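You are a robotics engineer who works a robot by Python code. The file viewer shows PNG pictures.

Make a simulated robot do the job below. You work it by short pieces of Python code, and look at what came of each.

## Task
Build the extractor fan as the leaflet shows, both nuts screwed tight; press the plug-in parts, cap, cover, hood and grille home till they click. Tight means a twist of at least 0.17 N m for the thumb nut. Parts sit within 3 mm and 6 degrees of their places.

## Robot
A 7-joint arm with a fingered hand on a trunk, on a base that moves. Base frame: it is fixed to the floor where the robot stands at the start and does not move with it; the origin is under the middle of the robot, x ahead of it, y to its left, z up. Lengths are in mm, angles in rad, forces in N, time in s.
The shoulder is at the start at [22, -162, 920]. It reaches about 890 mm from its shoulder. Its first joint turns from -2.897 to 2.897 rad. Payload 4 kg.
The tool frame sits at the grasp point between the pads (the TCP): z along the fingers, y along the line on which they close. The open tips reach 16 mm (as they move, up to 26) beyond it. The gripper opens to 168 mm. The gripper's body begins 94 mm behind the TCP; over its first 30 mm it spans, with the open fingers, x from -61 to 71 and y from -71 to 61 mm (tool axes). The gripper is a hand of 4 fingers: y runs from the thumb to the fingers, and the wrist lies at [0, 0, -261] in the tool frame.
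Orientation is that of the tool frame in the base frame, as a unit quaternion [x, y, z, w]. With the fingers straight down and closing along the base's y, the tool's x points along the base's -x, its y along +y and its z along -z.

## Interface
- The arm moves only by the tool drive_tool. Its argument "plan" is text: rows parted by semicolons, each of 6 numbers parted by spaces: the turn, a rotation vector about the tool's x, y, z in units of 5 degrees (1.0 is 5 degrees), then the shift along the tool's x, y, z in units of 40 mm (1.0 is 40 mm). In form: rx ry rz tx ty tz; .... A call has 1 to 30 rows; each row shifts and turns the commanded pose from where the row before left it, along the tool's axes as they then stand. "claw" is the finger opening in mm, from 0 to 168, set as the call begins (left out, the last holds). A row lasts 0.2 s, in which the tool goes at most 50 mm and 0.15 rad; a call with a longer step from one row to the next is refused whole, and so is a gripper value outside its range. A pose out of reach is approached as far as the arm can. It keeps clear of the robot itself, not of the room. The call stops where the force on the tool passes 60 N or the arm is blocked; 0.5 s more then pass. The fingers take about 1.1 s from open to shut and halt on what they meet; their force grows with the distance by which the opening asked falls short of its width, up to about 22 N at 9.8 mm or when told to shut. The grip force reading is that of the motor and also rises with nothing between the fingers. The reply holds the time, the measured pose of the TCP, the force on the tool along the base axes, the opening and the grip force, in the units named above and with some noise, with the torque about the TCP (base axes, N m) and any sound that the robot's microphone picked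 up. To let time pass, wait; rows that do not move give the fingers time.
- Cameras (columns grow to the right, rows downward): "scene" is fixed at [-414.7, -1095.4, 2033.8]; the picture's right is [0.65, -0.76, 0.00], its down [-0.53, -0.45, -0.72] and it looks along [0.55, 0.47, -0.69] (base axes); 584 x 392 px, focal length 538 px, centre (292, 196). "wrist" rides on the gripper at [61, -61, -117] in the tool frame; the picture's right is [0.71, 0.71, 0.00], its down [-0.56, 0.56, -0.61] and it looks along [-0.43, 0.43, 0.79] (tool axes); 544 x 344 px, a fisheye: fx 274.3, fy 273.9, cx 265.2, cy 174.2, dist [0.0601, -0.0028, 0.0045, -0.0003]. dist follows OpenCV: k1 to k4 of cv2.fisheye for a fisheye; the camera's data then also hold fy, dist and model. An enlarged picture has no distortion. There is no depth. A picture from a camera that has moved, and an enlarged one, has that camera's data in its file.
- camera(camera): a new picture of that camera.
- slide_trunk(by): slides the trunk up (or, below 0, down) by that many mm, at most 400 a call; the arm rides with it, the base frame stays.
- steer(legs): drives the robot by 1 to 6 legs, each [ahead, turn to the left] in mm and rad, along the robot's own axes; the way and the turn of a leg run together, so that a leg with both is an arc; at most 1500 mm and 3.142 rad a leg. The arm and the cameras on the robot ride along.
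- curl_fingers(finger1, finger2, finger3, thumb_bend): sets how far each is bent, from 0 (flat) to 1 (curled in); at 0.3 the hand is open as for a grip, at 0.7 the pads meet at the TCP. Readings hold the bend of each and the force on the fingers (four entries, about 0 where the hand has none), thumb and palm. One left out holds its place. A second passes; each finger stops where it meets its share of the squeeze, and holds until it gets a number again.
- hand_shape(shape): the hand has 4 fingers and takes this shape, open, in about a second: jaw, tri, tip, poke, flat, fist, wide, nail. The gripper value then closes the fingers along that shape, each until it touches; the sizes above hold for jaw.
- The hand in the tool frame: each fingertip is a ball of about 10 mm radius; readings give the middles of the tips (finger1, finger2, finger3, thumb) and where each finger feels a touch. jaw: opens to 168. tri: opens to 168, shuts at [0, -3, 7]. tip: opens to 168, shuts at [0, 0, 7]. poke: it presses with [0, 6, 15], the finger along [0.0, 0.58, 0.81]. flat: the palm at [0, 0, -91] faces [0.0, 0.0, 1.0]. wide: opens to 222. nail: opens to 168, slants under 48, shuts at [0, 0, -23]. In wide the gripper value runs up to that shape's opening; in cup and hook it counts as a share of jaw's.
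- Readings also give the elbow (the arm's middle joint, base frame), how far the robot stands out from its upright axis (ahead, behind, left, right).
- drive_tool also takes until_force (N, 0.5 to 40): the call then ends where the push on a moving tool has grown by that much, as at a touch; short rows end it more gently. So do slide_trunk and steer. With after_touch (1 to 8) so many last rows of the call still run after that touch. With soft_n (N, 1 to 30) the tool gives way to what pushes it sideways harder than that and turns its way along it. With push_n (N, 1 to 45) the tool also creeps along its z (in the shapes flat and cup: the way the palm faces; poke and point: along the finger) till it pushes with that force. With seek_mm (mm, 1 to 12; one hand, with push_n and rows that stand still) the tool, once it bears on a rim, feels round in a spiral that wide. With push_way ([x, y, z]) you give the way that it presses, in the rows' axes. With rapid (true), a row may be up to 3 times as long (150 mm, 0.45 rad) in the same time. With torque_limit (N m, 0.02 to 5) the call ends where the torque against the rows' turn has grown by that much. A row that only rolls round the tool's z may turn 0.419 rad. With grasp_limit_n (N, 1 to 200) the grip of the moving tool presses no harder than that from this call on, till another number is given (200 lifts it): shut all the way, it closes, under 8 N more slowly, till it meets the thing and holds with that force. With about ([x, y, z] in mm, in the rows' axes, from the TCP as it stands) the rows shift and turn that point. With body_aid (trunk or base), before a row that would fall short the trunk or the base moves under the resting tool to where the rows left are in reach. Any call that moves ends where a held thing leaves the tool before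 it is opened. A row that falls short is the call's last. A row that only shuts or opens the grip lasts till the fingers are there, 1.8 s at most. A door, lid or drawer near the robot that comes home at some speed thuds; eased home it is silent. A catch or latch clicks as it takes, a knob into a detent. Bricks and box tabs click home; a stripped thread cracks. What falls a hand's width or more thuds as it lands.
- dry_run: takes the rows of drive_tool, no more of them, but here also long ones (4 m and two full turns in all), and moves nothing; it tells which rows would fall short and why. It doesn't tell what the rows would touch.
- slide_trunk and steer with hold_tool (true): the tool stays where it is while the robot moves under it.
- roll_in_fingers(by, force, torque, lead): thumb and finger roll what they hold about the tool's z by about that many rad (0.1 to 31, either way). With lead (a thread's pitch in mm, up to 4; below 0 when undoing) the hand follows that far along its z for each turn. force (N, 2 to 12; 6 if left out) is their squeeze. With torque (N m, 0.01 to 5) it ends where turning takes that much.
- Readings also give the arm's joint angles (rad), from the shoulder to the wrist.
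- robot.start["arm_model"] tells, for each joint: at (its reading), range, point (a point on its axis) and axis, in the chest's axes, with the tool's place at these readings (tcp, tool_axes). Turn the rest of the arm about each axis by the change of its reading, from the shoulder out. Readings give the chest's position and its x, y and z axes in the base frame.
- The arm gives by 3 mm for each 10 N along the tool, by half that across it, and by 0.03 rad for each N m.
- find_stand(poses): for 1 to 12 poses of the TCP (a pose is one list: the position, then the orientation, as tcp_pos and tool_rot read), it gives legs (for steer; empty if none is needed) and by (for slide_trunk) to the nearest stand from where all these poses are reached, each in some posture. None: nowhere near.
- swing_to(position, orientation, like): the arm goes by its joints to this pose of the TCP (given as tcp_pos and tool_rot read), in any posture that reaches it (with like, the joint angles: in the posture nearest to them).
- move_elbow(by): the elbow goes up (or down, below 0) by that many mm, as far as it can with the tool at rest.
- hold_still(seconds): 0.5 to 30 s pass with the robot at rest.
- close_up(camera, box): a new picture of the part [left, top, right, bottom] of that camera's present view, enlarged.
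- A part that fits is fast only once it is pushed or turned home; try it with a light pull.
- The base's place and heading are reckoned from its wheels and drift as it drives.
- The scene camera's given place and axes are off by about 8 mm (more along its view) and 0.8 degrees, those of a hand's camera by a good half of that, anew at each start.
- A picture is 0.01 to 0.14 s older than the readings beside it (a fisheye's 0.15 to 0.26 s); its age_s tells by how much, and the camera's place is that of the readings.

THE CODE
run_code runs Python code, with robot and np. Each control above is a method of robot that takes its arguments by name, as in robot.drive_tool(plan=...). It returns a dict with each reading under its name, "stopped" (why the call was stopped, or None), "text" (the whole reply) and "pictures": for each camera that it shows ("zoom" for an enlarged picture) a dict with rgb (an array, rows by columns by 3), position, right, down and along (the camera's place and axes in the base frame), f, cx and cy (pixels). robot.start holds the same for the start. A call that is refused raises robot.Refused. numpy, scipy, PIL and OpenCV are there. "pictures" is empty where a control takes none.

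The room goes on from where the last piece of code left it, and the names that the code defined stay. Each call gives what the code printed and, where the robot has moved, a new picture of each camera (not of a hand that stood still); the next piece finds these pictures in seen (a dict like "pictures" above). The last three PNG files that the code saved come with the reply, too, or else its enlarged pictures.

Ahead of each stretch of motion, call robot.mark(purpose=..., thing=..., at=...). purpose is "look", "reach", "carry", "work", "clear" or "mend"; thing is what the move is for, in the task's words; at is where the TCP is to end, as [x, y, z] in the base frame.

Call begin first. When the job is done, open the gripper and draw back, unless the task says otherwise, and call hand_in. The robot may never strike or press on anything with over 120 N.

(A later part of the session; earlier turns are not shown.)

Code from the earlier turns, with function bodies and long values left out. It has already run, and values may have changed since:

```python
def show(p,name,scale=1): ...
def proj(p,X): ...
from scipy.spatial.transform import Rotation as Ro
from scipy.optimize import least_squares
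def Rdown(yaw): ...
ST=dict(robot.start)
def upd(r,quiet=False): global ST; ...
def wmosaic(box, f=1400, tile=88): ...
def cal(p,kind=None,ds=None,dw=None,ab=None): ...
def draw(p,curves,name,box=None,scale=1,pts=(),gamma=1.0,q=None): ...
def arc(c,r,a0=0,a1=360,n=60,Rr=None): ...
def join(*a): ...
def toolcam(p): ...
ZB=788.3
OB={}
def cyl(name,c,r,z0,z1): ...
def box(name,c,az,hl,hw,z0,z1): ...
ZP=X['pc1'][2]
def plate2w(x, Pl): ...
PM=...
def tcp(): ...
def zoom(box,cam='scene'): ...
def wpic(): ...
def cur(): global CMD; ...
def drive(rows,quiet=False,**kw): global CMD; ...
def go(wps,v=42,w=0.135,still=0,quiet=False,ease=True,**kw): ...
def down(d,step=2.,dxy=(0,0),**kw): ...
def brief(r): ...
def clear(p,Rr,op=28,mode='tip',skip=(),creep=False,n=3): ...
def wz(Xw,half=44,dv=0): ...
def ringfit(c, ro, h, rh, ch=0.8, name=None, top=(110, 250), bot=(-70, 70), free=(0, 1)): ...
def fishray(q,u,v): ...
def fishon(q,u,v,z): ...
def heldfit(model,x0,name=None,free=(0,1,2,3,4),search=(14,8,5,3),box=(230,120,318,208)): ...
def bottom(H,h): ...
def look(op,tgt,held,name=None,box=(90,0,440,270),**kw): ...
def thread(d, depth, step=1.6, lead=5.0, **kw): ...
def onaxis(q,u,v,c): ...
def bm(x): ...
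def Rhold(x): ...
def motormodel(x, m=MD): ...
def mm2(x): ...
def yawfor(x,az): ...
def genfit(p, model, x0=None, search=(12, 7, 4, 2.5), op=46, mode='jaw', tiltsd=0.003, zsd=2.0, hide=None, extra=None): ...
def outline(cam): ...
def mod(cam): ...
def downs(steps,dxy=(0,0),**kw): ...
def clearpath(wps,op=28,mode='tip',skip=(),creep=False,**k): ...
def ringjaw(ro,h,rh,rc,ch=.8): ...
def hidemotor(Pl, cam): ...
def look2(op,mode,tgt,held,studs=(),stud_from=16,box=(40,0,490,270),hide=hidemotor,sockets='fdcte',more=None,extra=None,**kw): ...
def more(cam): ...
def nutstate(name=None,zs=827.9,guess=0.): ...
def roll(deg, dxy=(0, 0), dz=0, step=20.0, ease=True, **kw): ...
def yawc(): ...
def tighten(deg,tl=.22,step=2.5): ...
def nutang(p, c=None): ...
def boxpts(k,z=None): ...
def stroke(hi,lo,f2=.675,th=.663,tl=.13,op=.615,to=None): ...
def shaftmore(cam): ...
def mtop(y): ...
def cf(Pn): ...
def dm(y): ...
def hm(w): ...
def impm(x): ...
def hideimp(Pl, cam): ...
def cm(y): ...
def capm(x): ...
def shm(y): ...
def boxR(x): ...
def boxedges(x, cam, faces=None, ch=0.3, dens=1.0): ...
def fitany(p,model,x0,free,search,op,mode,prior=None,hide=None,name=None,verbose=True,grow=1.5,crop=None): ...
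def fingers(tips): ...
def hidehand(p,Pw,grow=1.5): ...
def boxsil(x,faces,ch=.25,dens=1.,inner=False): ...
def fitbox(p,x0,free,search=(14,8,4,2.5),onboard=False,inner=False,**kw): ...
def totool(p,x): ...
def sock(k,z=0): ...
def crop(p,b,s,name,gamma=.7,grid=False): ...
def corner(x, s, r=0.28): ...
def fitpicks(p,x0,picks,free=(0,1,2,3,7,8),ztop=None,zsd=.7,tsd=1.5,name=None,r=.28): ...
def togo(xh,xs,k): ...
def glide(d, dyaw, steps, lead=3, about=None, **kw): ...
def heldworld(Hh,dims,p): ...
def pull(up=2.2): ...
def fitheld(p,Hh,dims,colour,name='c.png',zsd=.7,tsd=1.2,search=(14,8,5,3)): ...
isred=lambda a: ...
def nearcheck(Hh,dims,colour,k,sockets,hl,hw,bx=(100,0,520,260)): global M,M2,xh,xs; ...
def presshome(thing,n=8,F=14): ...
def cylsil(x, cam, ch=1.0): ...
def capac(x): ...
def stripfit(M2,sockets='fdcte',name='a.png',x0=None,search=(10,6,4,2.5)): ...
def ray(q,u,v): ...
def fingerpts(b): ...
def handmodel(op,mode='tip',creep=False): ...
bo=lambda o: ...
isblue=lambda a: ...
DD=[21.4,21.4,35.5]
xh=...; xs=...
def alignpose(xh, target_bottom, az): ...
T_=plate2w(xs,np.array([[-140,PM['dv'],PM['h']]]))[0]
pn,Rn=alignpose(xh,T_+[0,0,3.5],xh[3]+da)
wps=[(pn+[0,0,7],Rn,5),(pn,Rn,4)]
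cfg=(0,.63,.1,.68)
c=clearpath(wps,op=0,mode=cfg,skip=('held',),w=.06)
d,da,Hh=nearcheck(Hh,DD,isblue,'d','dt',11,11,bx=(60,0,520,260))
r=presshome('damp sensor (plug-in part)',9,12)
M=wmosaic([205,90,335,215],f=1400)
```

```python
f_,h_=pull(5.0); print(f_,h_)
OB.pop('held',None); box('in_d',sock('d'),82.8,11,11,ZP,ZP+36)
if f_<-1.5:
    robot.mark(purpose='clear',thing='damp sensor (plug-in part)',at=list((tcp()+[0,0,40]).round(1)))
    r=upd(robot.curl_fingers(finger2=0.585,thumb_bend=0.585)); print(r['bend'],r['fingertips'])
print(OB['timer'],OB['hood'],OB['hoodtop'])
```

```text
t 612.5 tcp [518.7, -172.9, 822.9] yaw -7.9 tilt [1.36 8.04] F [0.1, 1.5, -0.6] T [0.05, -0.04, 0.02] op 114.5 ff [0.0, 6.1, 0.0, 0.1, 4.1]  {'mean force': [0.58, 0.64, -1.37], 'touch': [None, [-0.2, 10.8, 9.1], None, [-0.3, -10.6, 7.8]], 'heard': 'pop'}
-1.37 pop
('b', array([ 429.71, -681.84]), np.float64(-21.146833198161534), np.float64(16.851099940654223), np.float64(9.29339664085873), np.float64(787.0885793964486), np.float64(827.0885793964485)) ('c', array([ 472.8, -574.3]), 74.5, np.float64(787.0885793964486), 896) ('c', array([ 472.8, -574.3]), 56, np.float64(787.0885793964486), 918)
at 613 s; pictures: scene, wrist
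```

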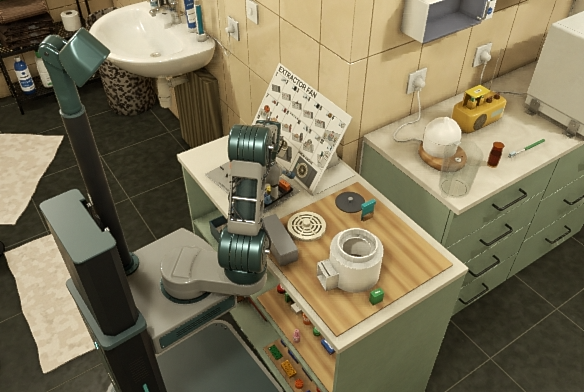

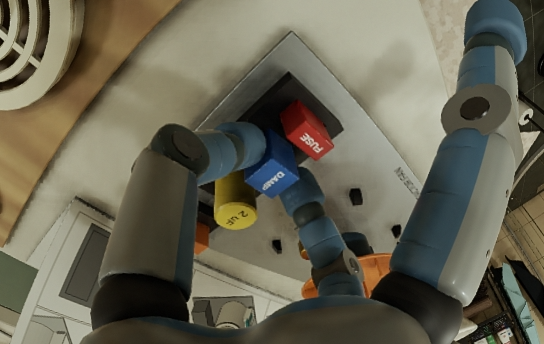

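```python
print(ST['fingertips'],ST['bend'],cur()[0])
OB.pop('in_d',None)
d,da,Hn=nearcheck(dict(top=np.array([-.5,3.,-.5]),bot=np.array([-.5,-1.5,34.8]),turn=89.5),DD,isblue,'d','t',11,11,bx=(60,0,520,260)); print(xh)
un=crop(M,(120,60,600,620),1.5,'a.png')
```

```text
[[125.9, 0.0, -14.9], [0.2, 19.1, 9.7], [-121.9, -0.7, -12.1], [0.5, -17.4, 6.3]] [0.0, 0.65, 0.07, 0.67] [ 518.38 -174.45  822.49]
held n 101 inl 75 med 0.46 {'top': array([ 0.53,  0.77, -3.66]), 'bot': array([-0.96,  0.4 , 31.8 ]), 'turn': np.float64(86.58), 'tilt': array([-2.4, -0.6])}
strip: n 90 inl 81 med 0.12 shift [ 0.54 -0.25  0.14] turn [-0.    0.    0.23]
to go [-0.95 -1.2   5.71] turn -2.69 | reading-cmd [0.32 1.55 0.41]
[ 518.19 -172.59  826.63   85.33   21.4    21.4    35.5     7.14   -3.67]
at 613 s; pictures: c.png, a.png
```

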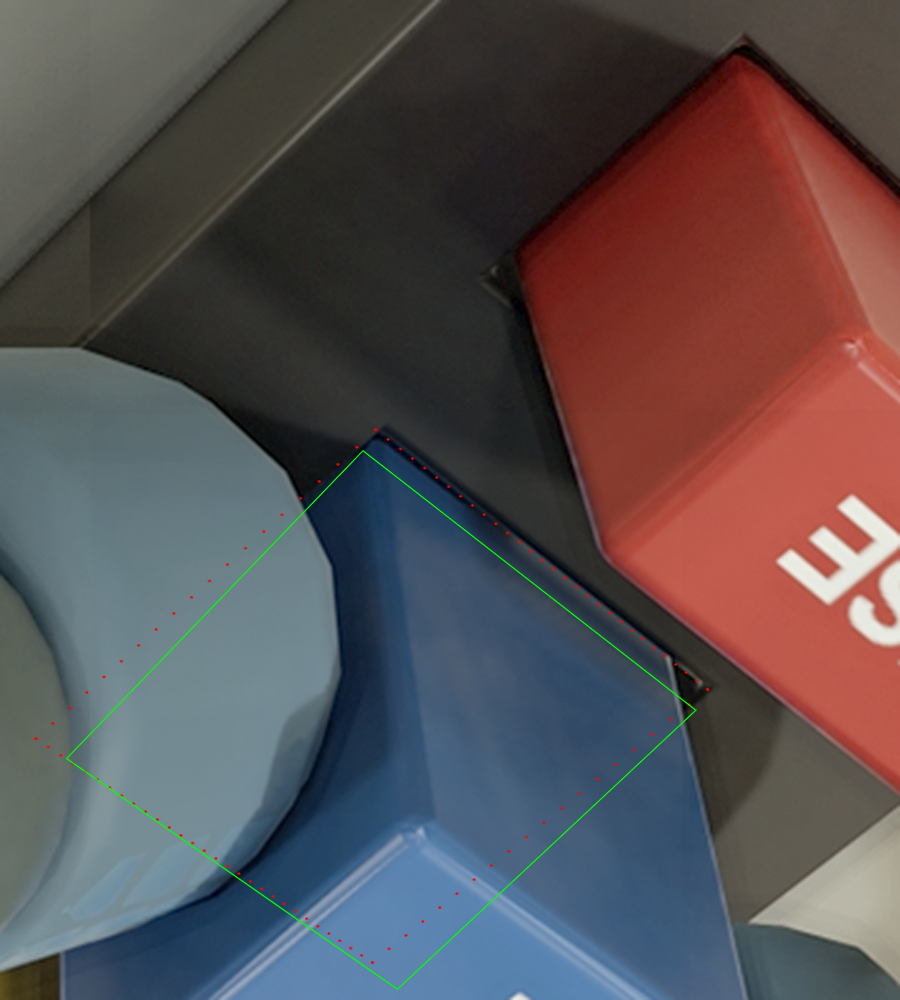

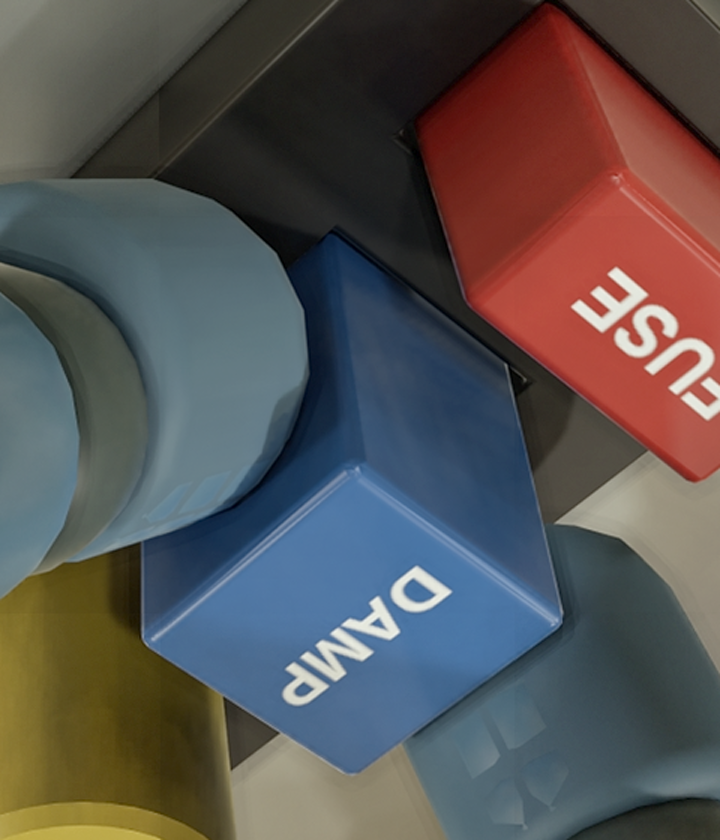

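```python
def topfit(M,x0,name='c.png'):
    cam=cal(M)['position']; x0=np.array(x0,float); cl=boxR(x0).inv().apply(cam-x0[:3]); faces=(int(np.sign(cl[0])),int(np.sign(cl[1])))
    hide=lambda P,c:P[:,2]<799.5
    x=fitany(M,lambda x:boxsil(x,faces,dens=1.5),x0,[0,1,2,3,7,8],(12,8,5,3),0,0,hide=hide,grow=0,name=name,prior=lambda x:[x[7]/8,x[8]/8]); return x
Tc=plate2w(xs,np.array([[-140,PM['dv'],PM['h']]]))[0]
for tx in (0,4):
    x_=topfit(M,[Tc[0],Tc[1]-tx*.4,823,82.7,*DD,tx,0]); print(totool(M,x_),'top-socket',x_[:3]-Tc)
```

```text
fit n 49 inl 42 med 0.15 [ 522.1  -168.27  825.58   98.17   21.4    21.4    35.5   -13.72   13.51]
{'top': array([-2.74,  5.39, -1.92]), 'bot': array([ 4.39, -8.68, 29.89]), 'turn': np.float64(71.55457965960599), 'tilt': array([ 11.5, -22.7])} top-socket [ 2.59  1.11 28.39]
fit n 31 inl 25 med 0.25 [ 515.84 -173.97  826.82   71.79   21.4    21.4    35.5    -5.47    6.91]
{'top': array([ 2.67, -0.88, -4.1 ]), 'bot': array([ 6.57, -9.76, 30.05]), 'turn': np.float64(100.20390638504907), 'tilt': array([  6.29, -14.33])} top-socket [-3.67 -4.59 29.64]
at 613 s; pictures: c.png
```

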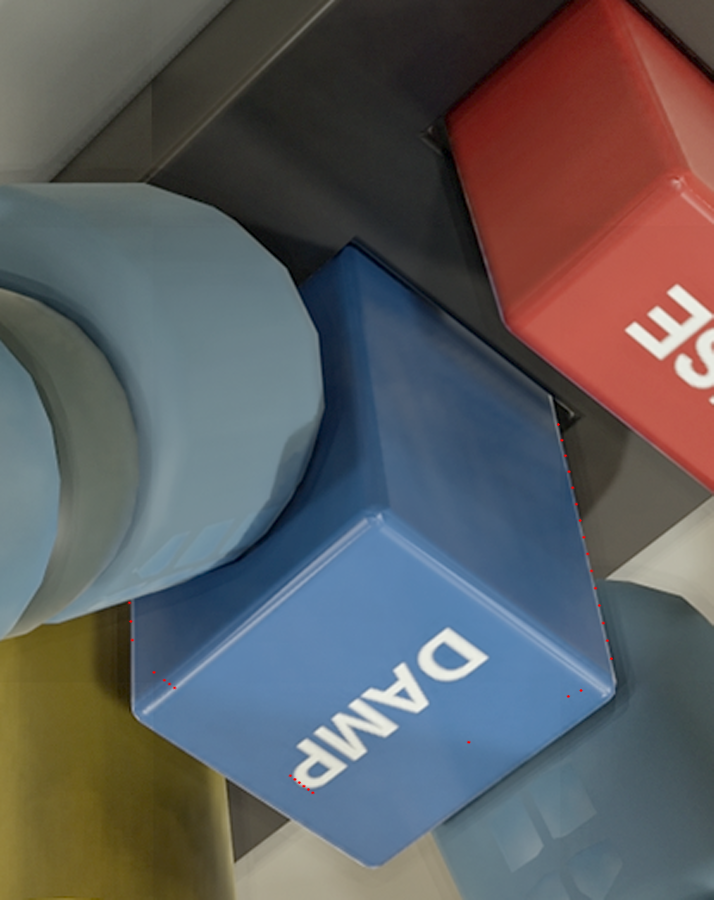

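```python
q=cal(M); uu=un(352,465,143,643,352,774,563,622); sg=[(-1,1,0),(-1,-1,0),(1,-1,0),(1,1,0)]
x_=np.r_[Tc[:2],824,82.7,22,22,36,0,0]
def f(y):
    xx=x_.copy(); xx[[0,1,2,3,7,8]]=y; return np.r_[(proj(q,np.array([corner(xx,s,.5) for s in sg]))-uu).ravel(),y[4:]/3]
x_[[0,1,2,3,7,8]]=least_squares(f,x_[[0,1,2,3,7,8]]).x; print(x_)
picks=[((1,1,0),(1,1,1),un(511,375,535,490,560,605)),((-1,-1,0),(-1,-1,1),un(141,550,142,630)),((-1,-1,0),(1,-1,0),un(160,656,240,706,335,766)),((1,-1,0),(1,1,0),un(365,769,400,744,550,634))]
x_=fitpicks(M,x_,picks,tsd=6,name='c.png'); print(totool(M,x_),'top-socket',x_[:3]-Tc)
```

```text
[ 518.73 -172.08  826.68   83.02   22.     22.     36.      3.26    0.22]
picks res [-0.   0.2 -0.3 -0.4  0.2  0.1 -0.5  0.1 -0.1  0.3] 
 [ 519.49 -171.16  825.54   82.58   22.     22.     36.      2.56    0.45]
{'top': array([-0.55,  2.19, -2.35]), 'bot': array([ 0.1 , -1.38, 33.46]), 'turn': np.float64(89.49798526717204), 'tilt': array([ 1.03, -5.69])} top-socket [-0.02 -1.78 28.36]
at 613 s; pictures: c.png
```

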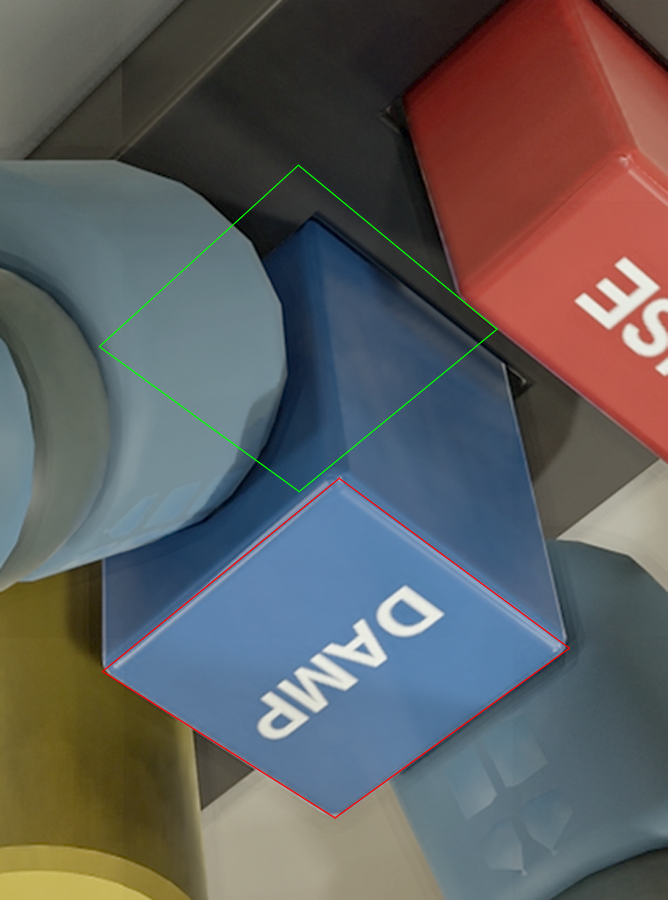

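```python
robot.mark(purpose='mend',thing='damp sensor (plug-in part)',at=list((tcp()+[0,0,12]).round(1)))
r=glide([0.1,0.8],0,[-1.5,-2.5,-3,-3,-2,0,0],lead=2); print(r['fingertips'])
M=wmosaic([205,90,335,215],f=1400); un=crop(M,(120,60,600,620),1.5,'a.png')
```

```text
t 614.1 tcp [519.7, -172.4, 834.4] yaw -7.9 tilt [1.35 7.93] F [0.3, -0.5, -0.9] T [0.03, 0.02, 0.01] op 114.2 ff [0.0, 7.3, 0.0, 0.0, 7.4]  {'mean force': [0.12, -0.53, -0.37], 'touch': [None, [-0.5, 14.2, 10.1], None, [-0.2, -7.9, 9.2]]}
[[125.9, 0.0, -14.9], [-0.2, 21.1, 11.5], [-120.6, -0.7, -10.4], [-0.6, -14.8, 7.8]]
at 614 s; pictures: scene, wrist, a.png
```

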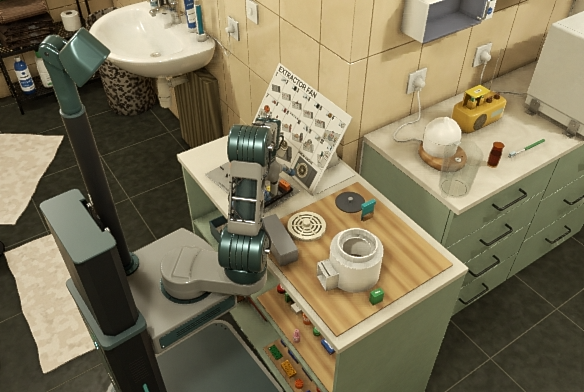

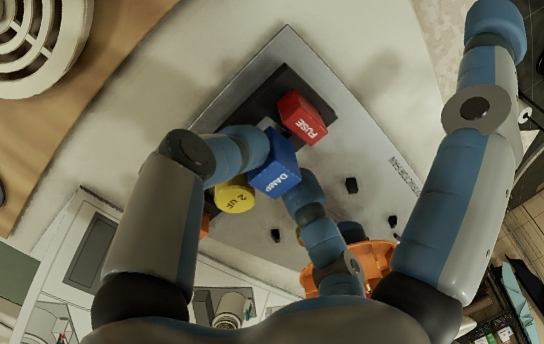

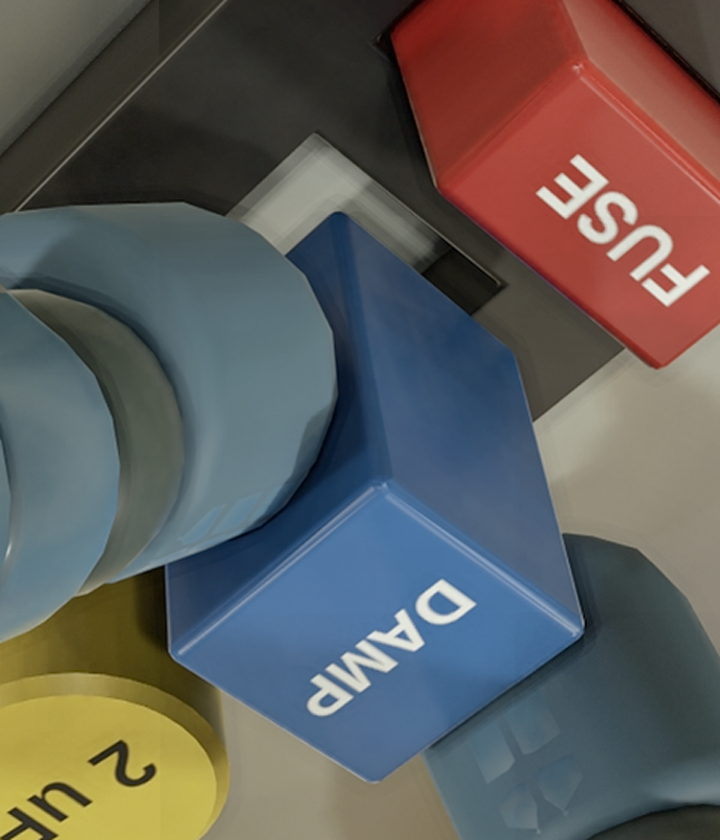

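```python
H1=dict(top=np.array([-.5,4.5,-.3]),bot=np.array([-.5,1.5,35.0]),turn=89.3)
d,da,Hh=nearcheck(H1,DD,isblue,'d','dt',11,11,bx=(60,0,520,260)); d,da,Hh=nearcheck(Hh,DD,isblue,'d','dt',11,11,bx=(60,0,520,260)); print(xh)
```

```text
held n 108 inl 102 med 0.26 {'top': array([-0.47,  4.3 , -1.62]), 'bot': array([-0.38,  1.38, 33.76]), 'turn': np.float64(88.61), 'tilt': array([ 0.15, -4.71])}
strip: n 127 inl 100 med 0.21 shift [ 1.    0.29 -1.01] turn [ 0.02 -0.06  0.31]
to go [-1.05 -2.4  -5.14] turn -0.74 | reading-cmd [ 1.22  1.25 -0.09]
held n 107 inl 102 med 0.25 {'top': array([-0.47,  4.27, -1.62]), 'bot': array([-0.38,  1.39, 33.76]), 'turn': np.float64(88.6), 'tilt': array([ 0.14, -4.64])}
strip: n 129 inl 101 med 0.20 shift [ 1.    0.29 -1.01] turn [ 0.02 -0.07  0.31]
to go [-1.05 -2.41 -5.14] turn -0.74 | reading-cmd [ 1.22  1.25 -0.09]
[ 520.71 -168.5   836.6    83.46   21.4    21.4    35.5     3.38   -0.58]
at 614 s; pictures: c.png
```

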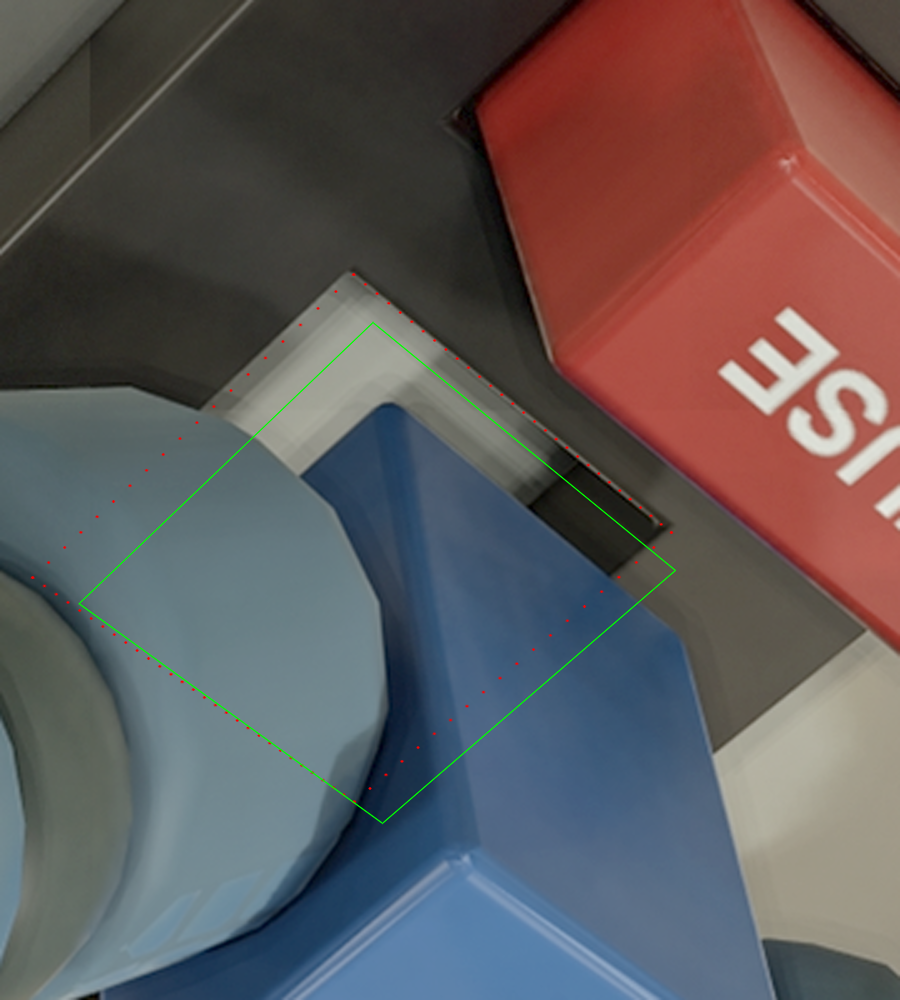

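```python
T_=plate2w(xs,np.array([[-140,PM['dv'],PM['h']]]))[0]
pn,Rn=alignpose(xh,T_+[0.3,0.3,2.8],xh[3]+da); print(pn,cur()[0])
r=go([(pn,Rn,2.5)],w=.04,still=2)
d,da,Hh=nearcheck(Hh,DD,isblue,'d','dt',11,11,bx=(60,0,520,260)); print(xh)
if np.abs(d[:2]).max()<0.9:
    z0=tcp()[2]; r=glide(d[:2]*.5,0,[1.0,1.5,1.5,1.5,1.5,1.5,1.5],lead=1,until_force=4); print(z0-tcp()[2],r['fingertips'])
    M=wmosaic([205,90,335,215],f=1400); un=crop(M,(120,60,600,620),1.5,'a.png')
```

```text
[ 518.01 -173.78  832.46] [ 518.48 -173.65  834.49]
t 615.2 tcp [518.9, -174.6, 833.4] yaw -8.4 tilt [0.55 4.44] F [-0.2, -0.8, -0.9] T [-0.01, 0.04, -0.02] op 114.2 ff [0.0, 7.3, 0.1, 0.0, 7.3]  {'mean force': [0.21, -0.29, -0.43], 'touch': [None, [0.1, 14.1, 10.4], None, [0.0, -7.7, 8.9]]}
held n 108 inl 94 med 0.47 {'top': array([-0.43,  4.26, -1.76]), 'bot': array([-0.28,  1.27, 33.62]), 'turn': np.float64(88.59), 'tilt': array([ 0.25, -4.81])}
strip: n 118 inl 93 med 0.24 shift [ 1.51 -1.49  0.2 ] turn [-0.01 -0.03  0.34]
to go [ 0.8   0.16 -2.74] turn -0.29 | reading-cmd [ 0.89 -0.82  0.94]
[ 519.93 -170.6   835.48   83.03   21.4    21.4    35.5    -0.29    0.39]
t 617.1 tcp [518.3, -174.3, 822.0] yaw -8.4 tilt [0.55 4.44] F [-0.1, 0.3, -0.6] T [0.04, -0.05, 0.02] op 114.2 ff [0.1, 7.6, 0.1, 0.0, 7.4]  {'touch': [None, [-0.5, 15.0, 10.0], None, [-0.5, -6.8, 9.5]]}
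11.399999999999977 [[125.9, 0.0, -14.9], [-0.2, 21.1, 11.5], [-120.6, -0.7, -10.4], [0.5, -14.3, 8.1]]
at 617 s; pictures: scene, wrist, c.png, a.png
```

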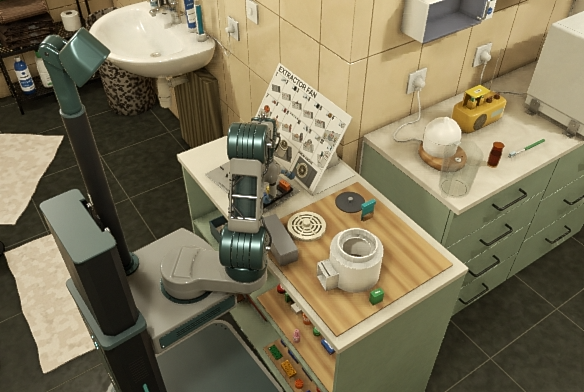

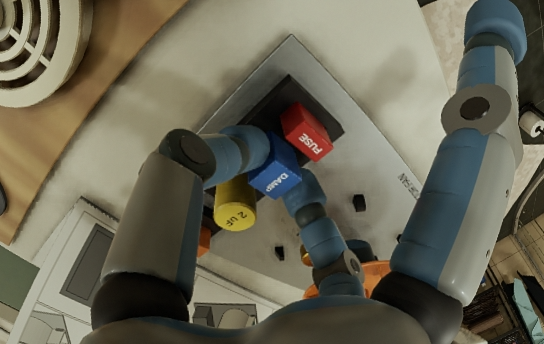

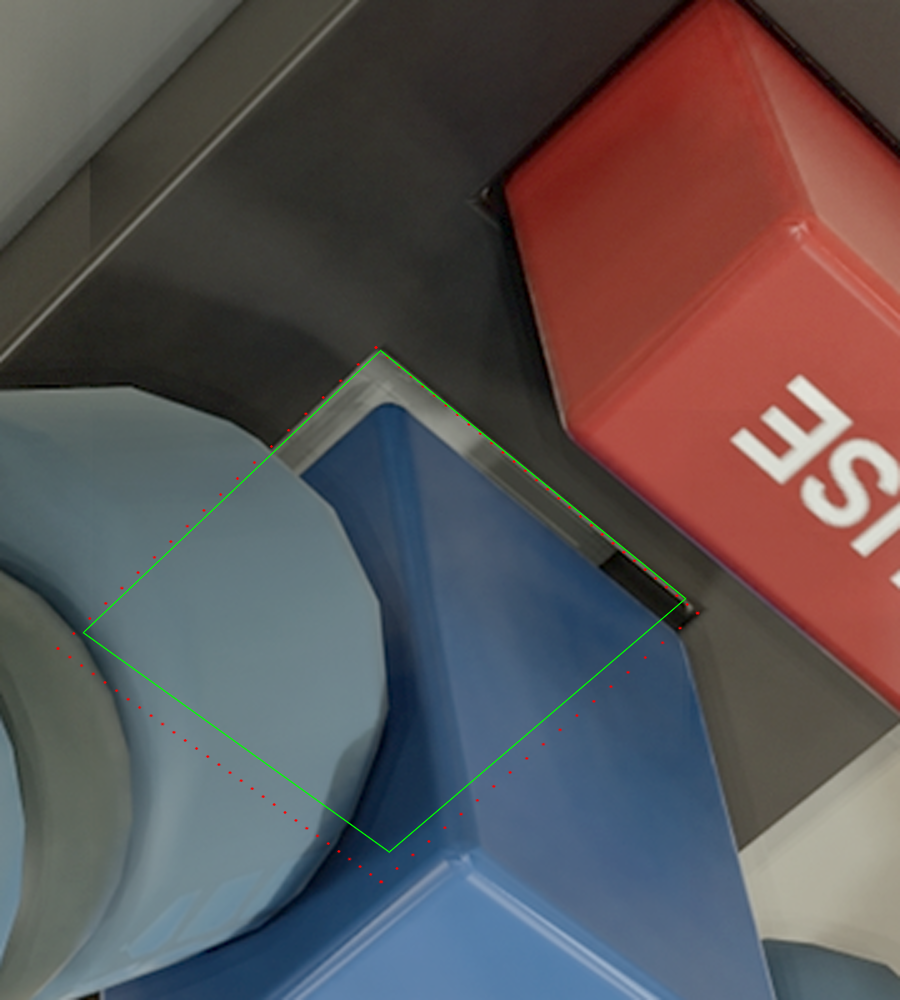

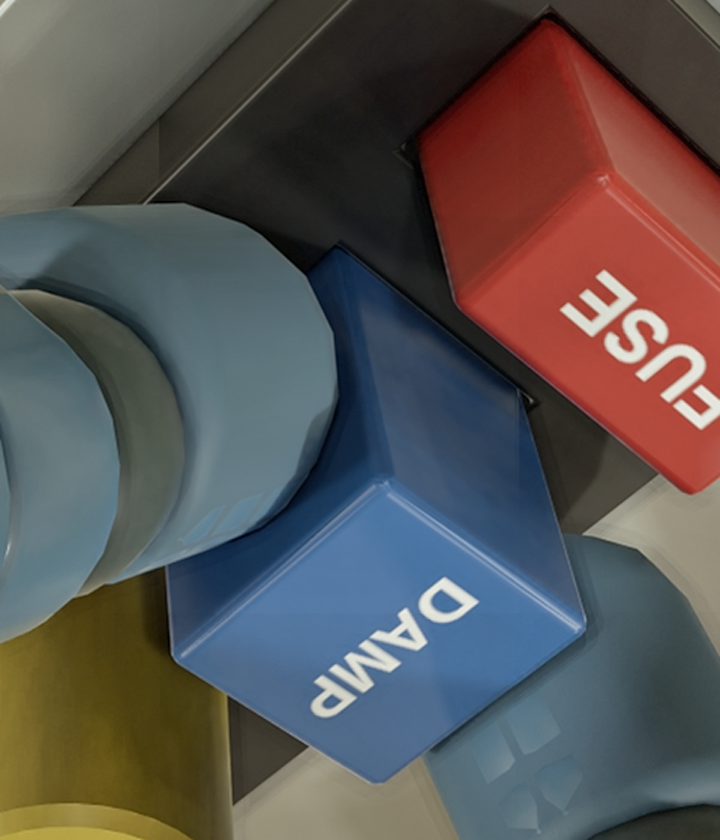

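```python
robot.mark(purpose='work',thing='damp sensor (plug-in part)',at=list((tcp()-[0,0,3]).round(1)))
r=downs([1.1]*7,until_force=9); print(r['fingertips'],cur()[0])
M=wmosaic([205,90,335,215],f=1400); un=crop(M,(120,60,600,620),1.5,'a.png')
```

```text
t 618.7 tcp [519.6, -173.3, 817.1] yaw -8.3 tilt [0.56 4.55] F [0.6, -0.5, 7.7] T [0.06, -0.02, 0.01] op 114.2 ff [0.0, 8.4, 0.0, 0.0, 9.0]  {'touch': [None, [-0.1, 14.2, 10.1], None, [0.2, -8.8, 7.4]], 'heard': 'snap'}
[[125.9, 0.0, -14.9], [0.2, 20.1, 10.4], [-120.6, -0.7, -10.4], [0.3, -14.9, 8.0]] [ 518.42 -173.7   814.76]
at 619 s; pictures: scene, wrist, a.png
```

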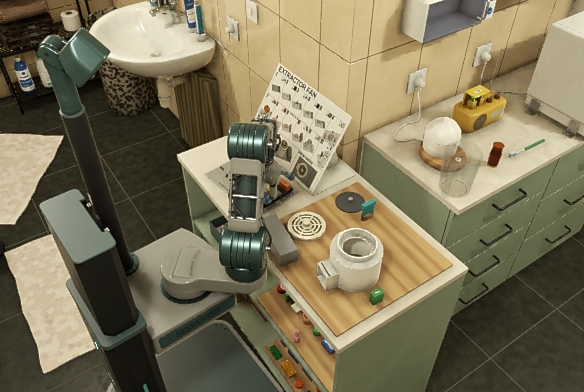

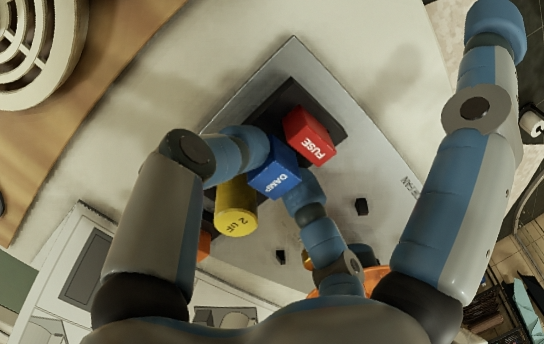

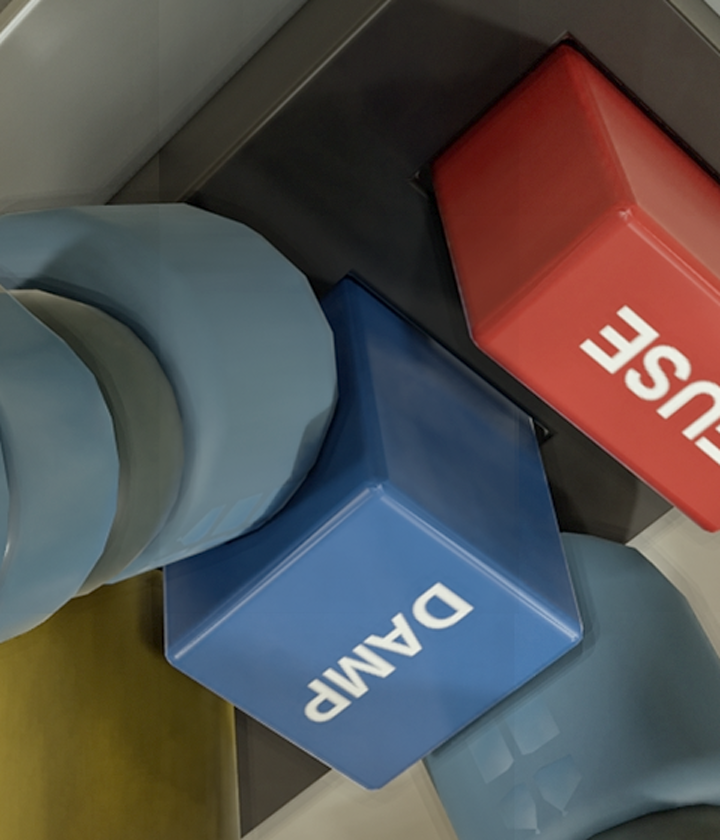

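```python
r=downs([-1.5,-1.5,-1.3,-1.0,0,0]); print(r['fingertips'])
```

```text
t 620.0 tcp [519.1, -173.3, 819.1] yaw -8.5 tilt [0.56 4.43] F [2.1, -1.0, -2.0] T [-0.06, 0.01, 0.0] op 114.2 ff [0.1, 6.4, 0.0, 0.0, 7.6]  {'mean force': [2.25, -1.27, -1.97], 'touch': [None, [-0.7, 13.8, 10.4], None, [-0.1, -7.7, 8.0]]}
[[125.9, 0.0, -14.9], [0.2, 20.1, 10.4], [-120.6, -0.7, -10.4], [0.3, -14.9, 8.0]]
at 620 s; pictures: scene, wrist
```

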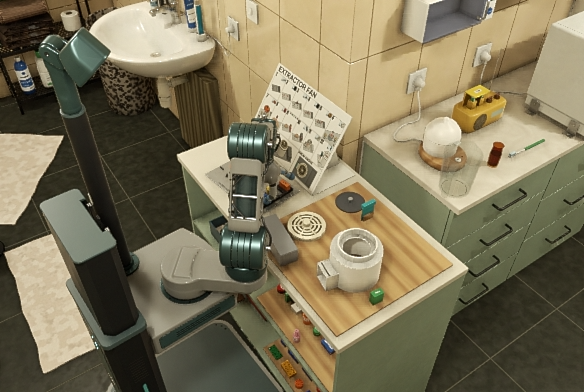

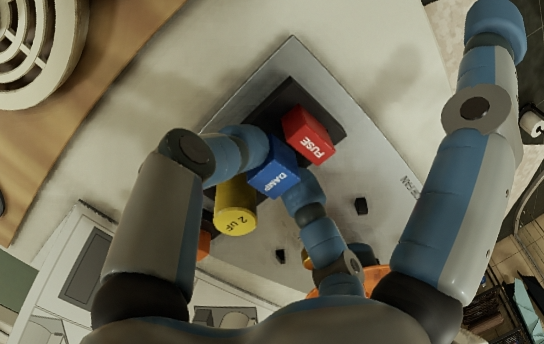

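```python
r=downs([-0.6,-0.6,0,0],dxy=(0.5,-0.3))
if r['mean force'][2]<-2.8 and 'heard' not in r:
    OB.pop('held',None); box('in_d',sock('d'),82.8,11,11,ZP,ZP+36)
    robot.mark(purpose='clear',thing='damp sensor (plug-in part)',at=list((tcp()+[0,0,40]).round(1)))
    r=upd(robot.curl_fingers(finger2=0.585,thumb_bend=0.585)); print(r['bend'],r['fingertips'])
```

```text
t 620.9 tcp [519.3, -173.4, 819.6] yaw -8.4 tilt [0.55 4.44] F [0.6, -0.4, -4.7] T [0.01, 0.0, 0.04] op 114.3 ff [0.0, 6.1, 0.0, 0.1, 6.6]  {'mean force': [0.33, -0.15, -5.28], 'touch': [None, [0.4, 14.4, 10.6], None, [0.9, -7.8, 9.2]]}
t 622.2 tcp [519.5, -175.5, 821.5] yaw -8.4 tilt [0.55 4.44] F [-1.2, -0.8, 0.5] T [-0.03, 0.03, -0.01] op 117.7 ff [0.0, 0.1, 0.0, 0.0, 0.0]  {'mean force': [-0.05, 0.09, -1.19]}
[0.0, 0.59, 0.08, 0.58] [[125.9, 0.0, -14.9], [1.2, 31.8, 9.5], [-120.6, -0.7, -10.4], [-0.1, -33.7, 7.6]]
at 622 s; pictures: scene, wrist
```

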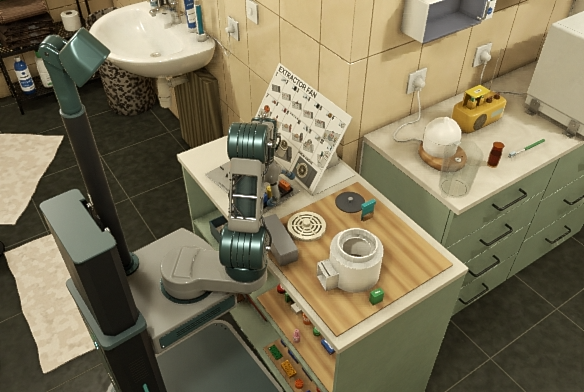

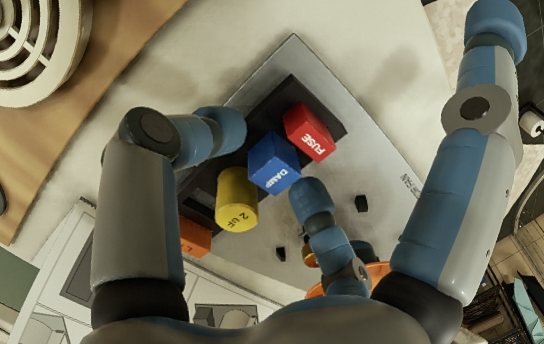

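```python
p0,R0=cur(); cfg=(0,.585,.08,.585)
wps=[(p0+[0,-1,42],R0,16),([505,-215,900],Rdown(-20),28)]
c=clearpath(wps,op=0,mode=cfg,skip=('strip','in_d'))
r=go(wps)
robot.mark(purpose='reach',thing='timer (plug-in part)',at=[429.7,-681.8,826])
r=upd(robot.curl_fingers(finger1=1.0)); print(r['bend'],r['fingertips'])
def lean(psi,a,b=0): return Rdown(psi)*Ro.from_euler('y',a,degrees=True)*Ro.from_euler('x',b,degrees=True)
for a in (8,-8): print(a,lean(-111,a).apply([0,0,-100]))
```

```text
[(12.1, 'in_e', array([ 519., -174.,  823.])), (16.4, 'in_f', array([ 519., -174.,  823.])), (19.2, 'in_c', array([ 519., -174.,  831.]))]
t 624.1 tcp [504.9, -215.3, 900.9] yaw -20.0 tilt [0.04 0.23] F [-0.3, -0.7, -0.3] T [0.01, 0.02, 0.01] op 117.8 ff [0.0, 0.0, 0.1, 0.0, 0.0]  {}
t 625.4 tcp [505.3, -215.6, 900.7] yaw -20.0 tilt [0.04 0.23] F [0.3, 0.0, -0.3] T [0.03, -0.02, 0.0] op 91.6 ff [0.0, 0.0, 0.0, 0.1, 0.1]  {'mean force': [0.07, 0.2, -0.15]}
[0.25, 0.58, 0.08, 0.58] [[101.3, 0.2, 3.2], [0.1, 35.5, 6.9], [-120.6, -0.7, -10.4], [0.5, -34.8, 7.5]]
8 [ -4.99 -12.99  99.03]
-8 [ 4.99 12.99 99.03]
at 625 s; pictures: scene, wrist
```

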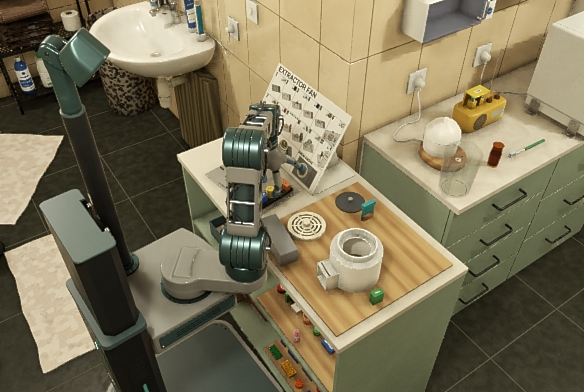

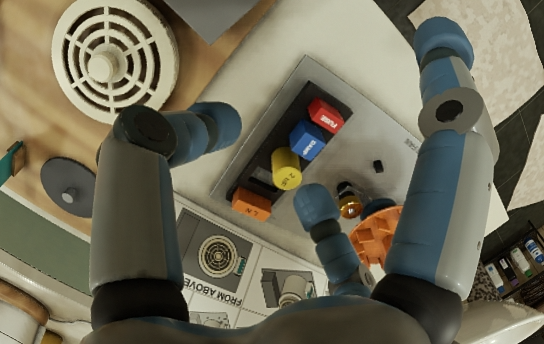

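```python
Rt=lean(-111.1,8)
wps=[([480,-360,960],Rdown(-50)),([440,-600,965],lean(-105,6)),([428,-686,945],Rt,25)]
c=min(clearpath(wps,op=0,mode=(b,.585,.08,.585)) for b in (.3,.7))
if c>5:
    r=go(wps,still=2); print(r['bend'],r['fingertips'])
    Sz=zoom([335,215,425,305]); show(Sz,'a.png',2)
```

```text
[(21.7, 'hoodtop', array([ 428., -686.,  945.])), (40.5, 'hood', array([ 432., -655.,  952.])), (52.8, 'cover', array([ 504., -222.,  903.]))]
[(22.1, 'hoodtop', array([ 434., -643.,  955.])), (39.0, 'hood', array([ 431., -666.,  950.])), (52.8, 'cover', array([ 504., -222.,  903.]))]
t 629.5 tcp [428.7, -688.0, 946.3] yaw -111.3 tilt [2.77 7.29] F [0.4, 0.2, 0.4] T [-0.01, -0.01, 0.01] op 23.2 ff [0.0, 0.1, 0.0, 0.1, 0.1]  {'mean force': [0.09, -0.34, 0.32]}
[0.78, 0.58, 0.08, 0.58] [[-3.2, -0.4, -8.5], [0.1, 35.5, 6.9], [-120.6, -0.7, -10.4], [0.5, -34.8, 7.5]]
at 629 s; pictures: scene, wrist, a.png
```

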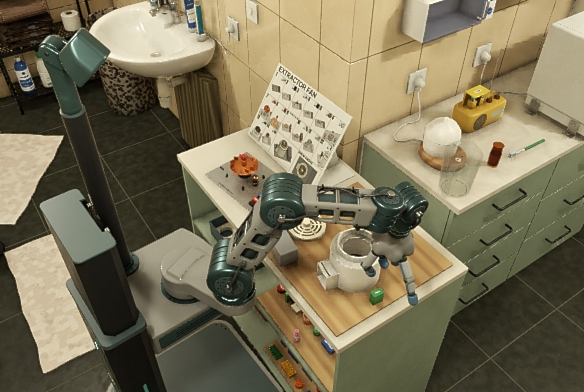

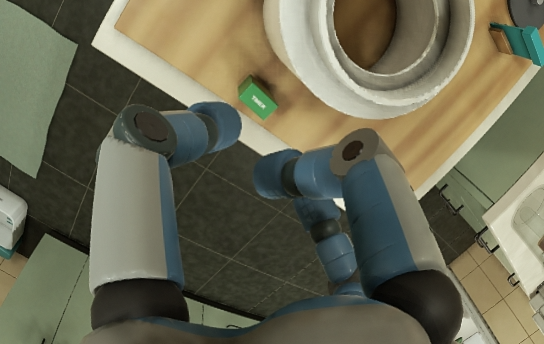

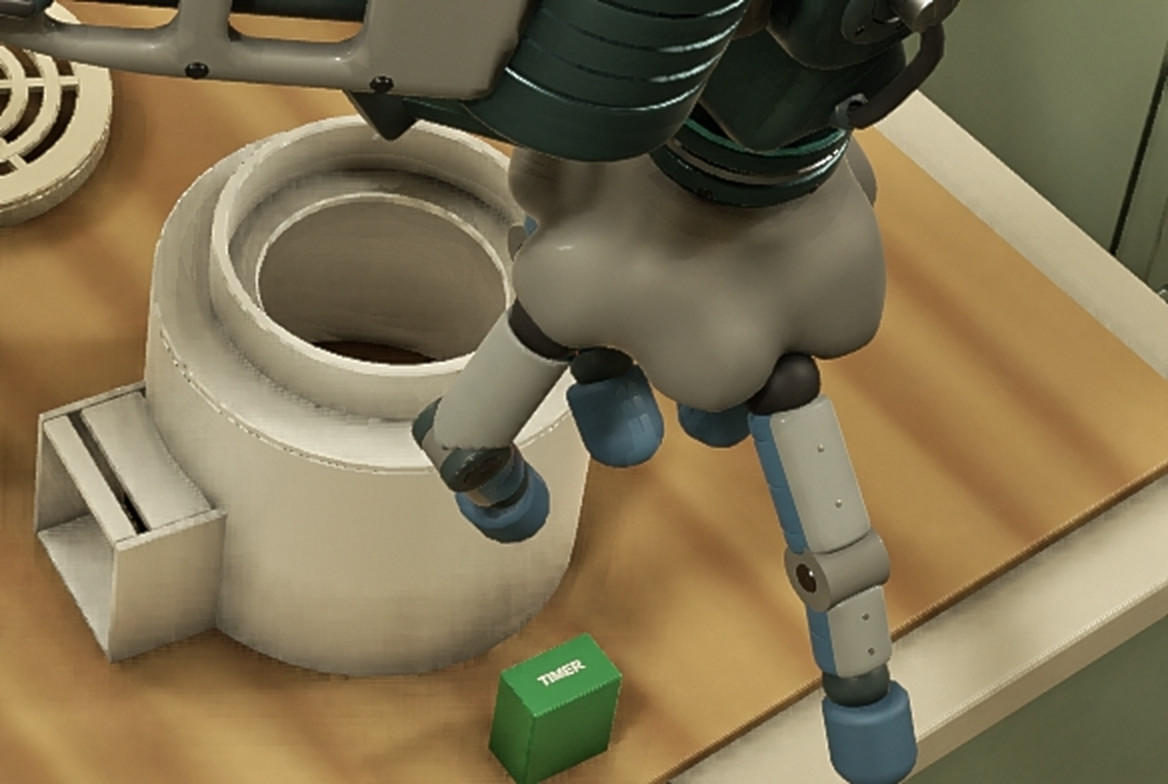

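```python
W_=wpic(); qt=toolcam(W_); o,d_=ray(qt,352,150); kn=(o+d_*((-13-o[1])/d_[1]))[[0,2]]; print('knuckle',kn)
M=wmosaic([215,40,345,140],f=1800)
xt=fitbox(M,[429.7,-681.8,826.5,-21.1,33.5,19.5,39.4,0,0],[0,1,3],search=(20,12,6),onboard=True,verbose=False,grow=-1)
xt=fitbox(M,xt,[0,1,3,4,5,6],search=(6,4,3),onboard=True,name='a.png',grow=-1)
Mh=wmosaic([250,0,490,135],f=1000); cam=cal(Mh)['position']
def hoodm(y): return join(arc([y[0],y[1],y[3]],y[2],170,350,80),arc([y[0],y[1],y[5]],y[4],150,370,80))
yh=fitany(Mh,hoodm,[472.8,-574.3,74.5,895,56,918],[0,1],(10,6,4),0,0,grow=0,verbose=False); yh=fitany(Mh,hoodm,yh,[0,1,2,4],(5,3),0,0,grow=0,name='b.png')
```

```text
knuckle [ 49.84 -43.51]
fit n 107 inl 98 med 0.23 [ 429.55 -682.09  826.49  -21.45   33.1    19.41   42.69    0.      0.  ]
fit n 119 inl 78 med 0.56 [ 472.64 -575.89   73.62  895.     55.54  918.  ]
at 629 s; pictures: a.png, b.png
```

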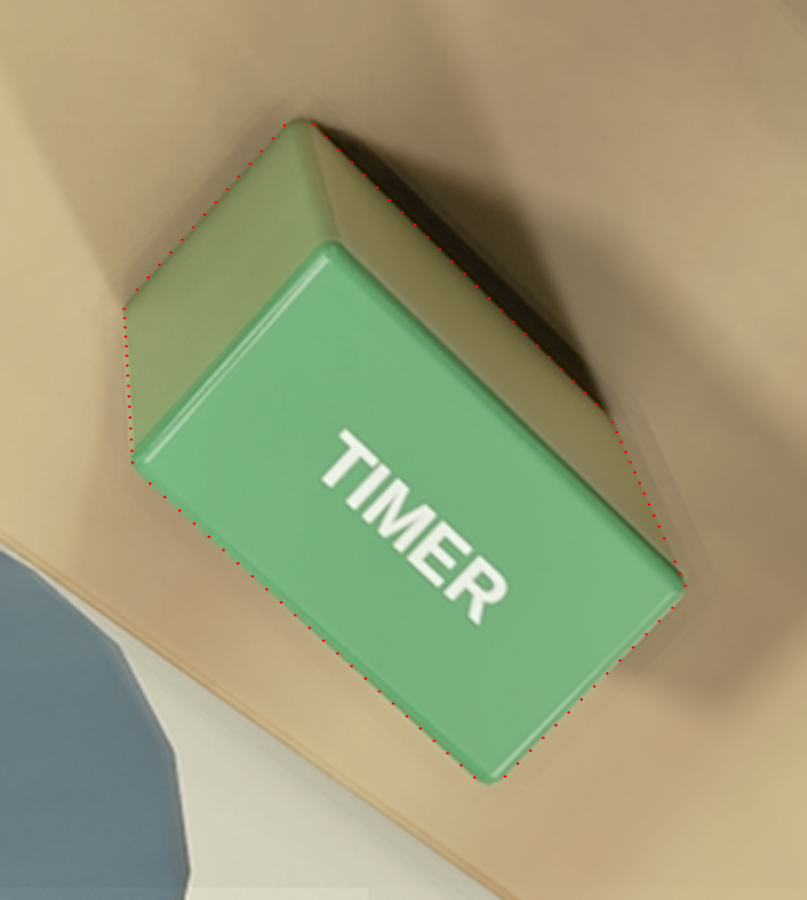

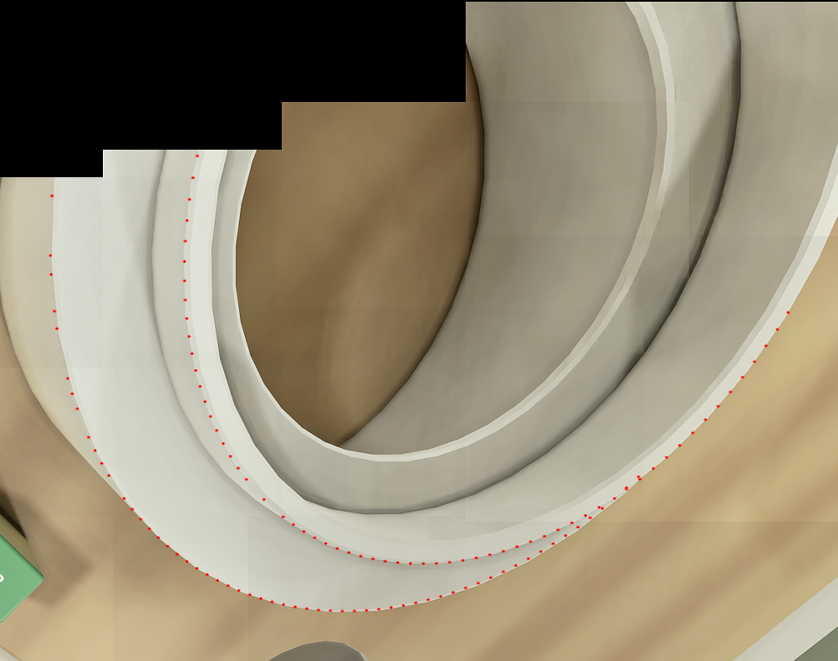

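```python
f1=[(44,-99),(49.8,-43.5),(-3.2,-8.5)]
wps=[([428,-685,915],Rt,8),([428.5,-684.5,884],Rt,5)]
c=clearpath(wps,op=0,mode=(f1,.585,.08,.585))
if c>3:
    r=go(wps,still=1,until_force=4); print(r['bend'],r['fingertips'])
```

```text
[(11.7, 'hoodtop', array([ 428., -685.,  884.])), (17.4, 'hood', array([ 428., -685.,  884.])), (41.3, 'timer', array([ 428., -685.,  884.]))]
t 632.9 tcp [428.4, -685.9, 883.8] yaw -111.3 tilt [2.77 7.29] F [-1.4, 0.4, -0.6] T [0.04, -0.02, -0.03] op 56.7 ff [0.0, 0.1, 0.0, 0.1, 0.0]  {}
[1.0, 0.58, 0.1, 0.58] [[-24.7, 0.0, -51.3], [0.1, 35.5, 6.9], [-118.9, -0.3, -10.0], [0.5, -34.8, 7.5]]
at 633 s; pictures: scene, wrist
```

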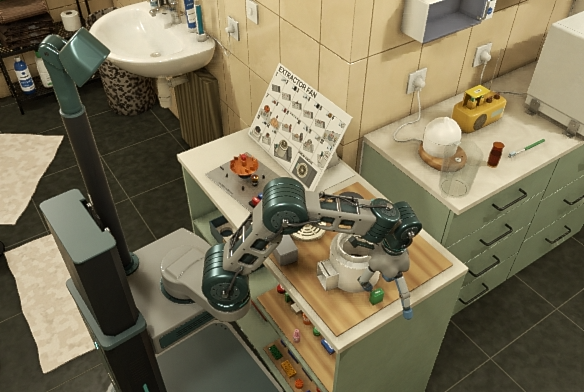

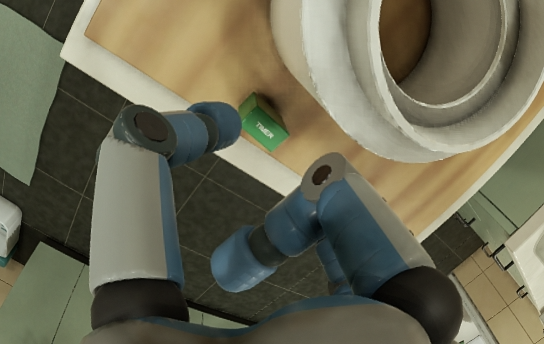

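```python
W_=wpic(); qt=toolcam(W_); o,d_=ray(qt,322,174); kn=(o+d_*((-13-o[1])/d_[1]))[[0,2]]; print('knuckle',kn)
M=wmosaic([215,70,325,170],f=1600)
xt=fitbox(M,np.r_[xt[:4],33.4,19.4,41.5,0,0],[0,1,3],search=(16,10,6),onboard=True,verbose=False,grow=-1)
xt=fitbox(M,xt,[0,1,3,4,5,6],search=(6,4,3),onboard=True,name='c.png',grow=-1)
Mh=wmosaic([250,0,520,300],f=600); cam=cal(Mh)['position']
def hoodm(y): return join(arc([y[0],y[1],y[3]],y[2],190,320,60),arc([y[0],y[1],y[5]],y[4],190,370,80),arc([y[0],y[1],ZB],y[2],200,225,10))
draw(Mh,[hoodm(yh)[0]],'a.png',None,1.3,gamma=.7)
f1=[(44,-99),tuple(kn),(-24.7,-51.3)]
cyl('hood',yh[:2],74.5,ZB,896); cyl('hoodtop',yh[:2],56,ZB,918)
for a in (8,10,12,14,16):
    Ra=lean(-111.4,a); pt=np.array([*xt[:2],ZB+xt[6]-8])-Ra.apply([0,0,7.5]); print(a,pt,clear(pt,Ra,0,(f1,.585,.1,.585),('timer',),False,2))
```

```text
knuckle [ 36.68 -44.44]
fit n 95 inl 84 med 0.10 [ 429.69 -682.23  828.59  -21.45   33.44   19.68   40.75    0.      0.  ]
8 [ 429.3  -683.21  827.27] [(-2.4, 'hood'), (16.0, 'hoodtop')]
10 [ 429.21 -683.45  827.23] [(-0.4, 'hood'), (18.1, 'hoodtop')]
12 [ 429.12 -683.69  827.18] [(1.6, 'hood'), (20.1, 'hoodtop')]
14 [ 429.02 -683.92  827.12] [(3.7, 'hood'), (22.2, 'hoodtop')]
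16 [ 428.93 -684.16  827.05] [(5.7, 'hood'), (24.2, 'hoodtop')]
at 633 s; pictures: c.png, a.png
```

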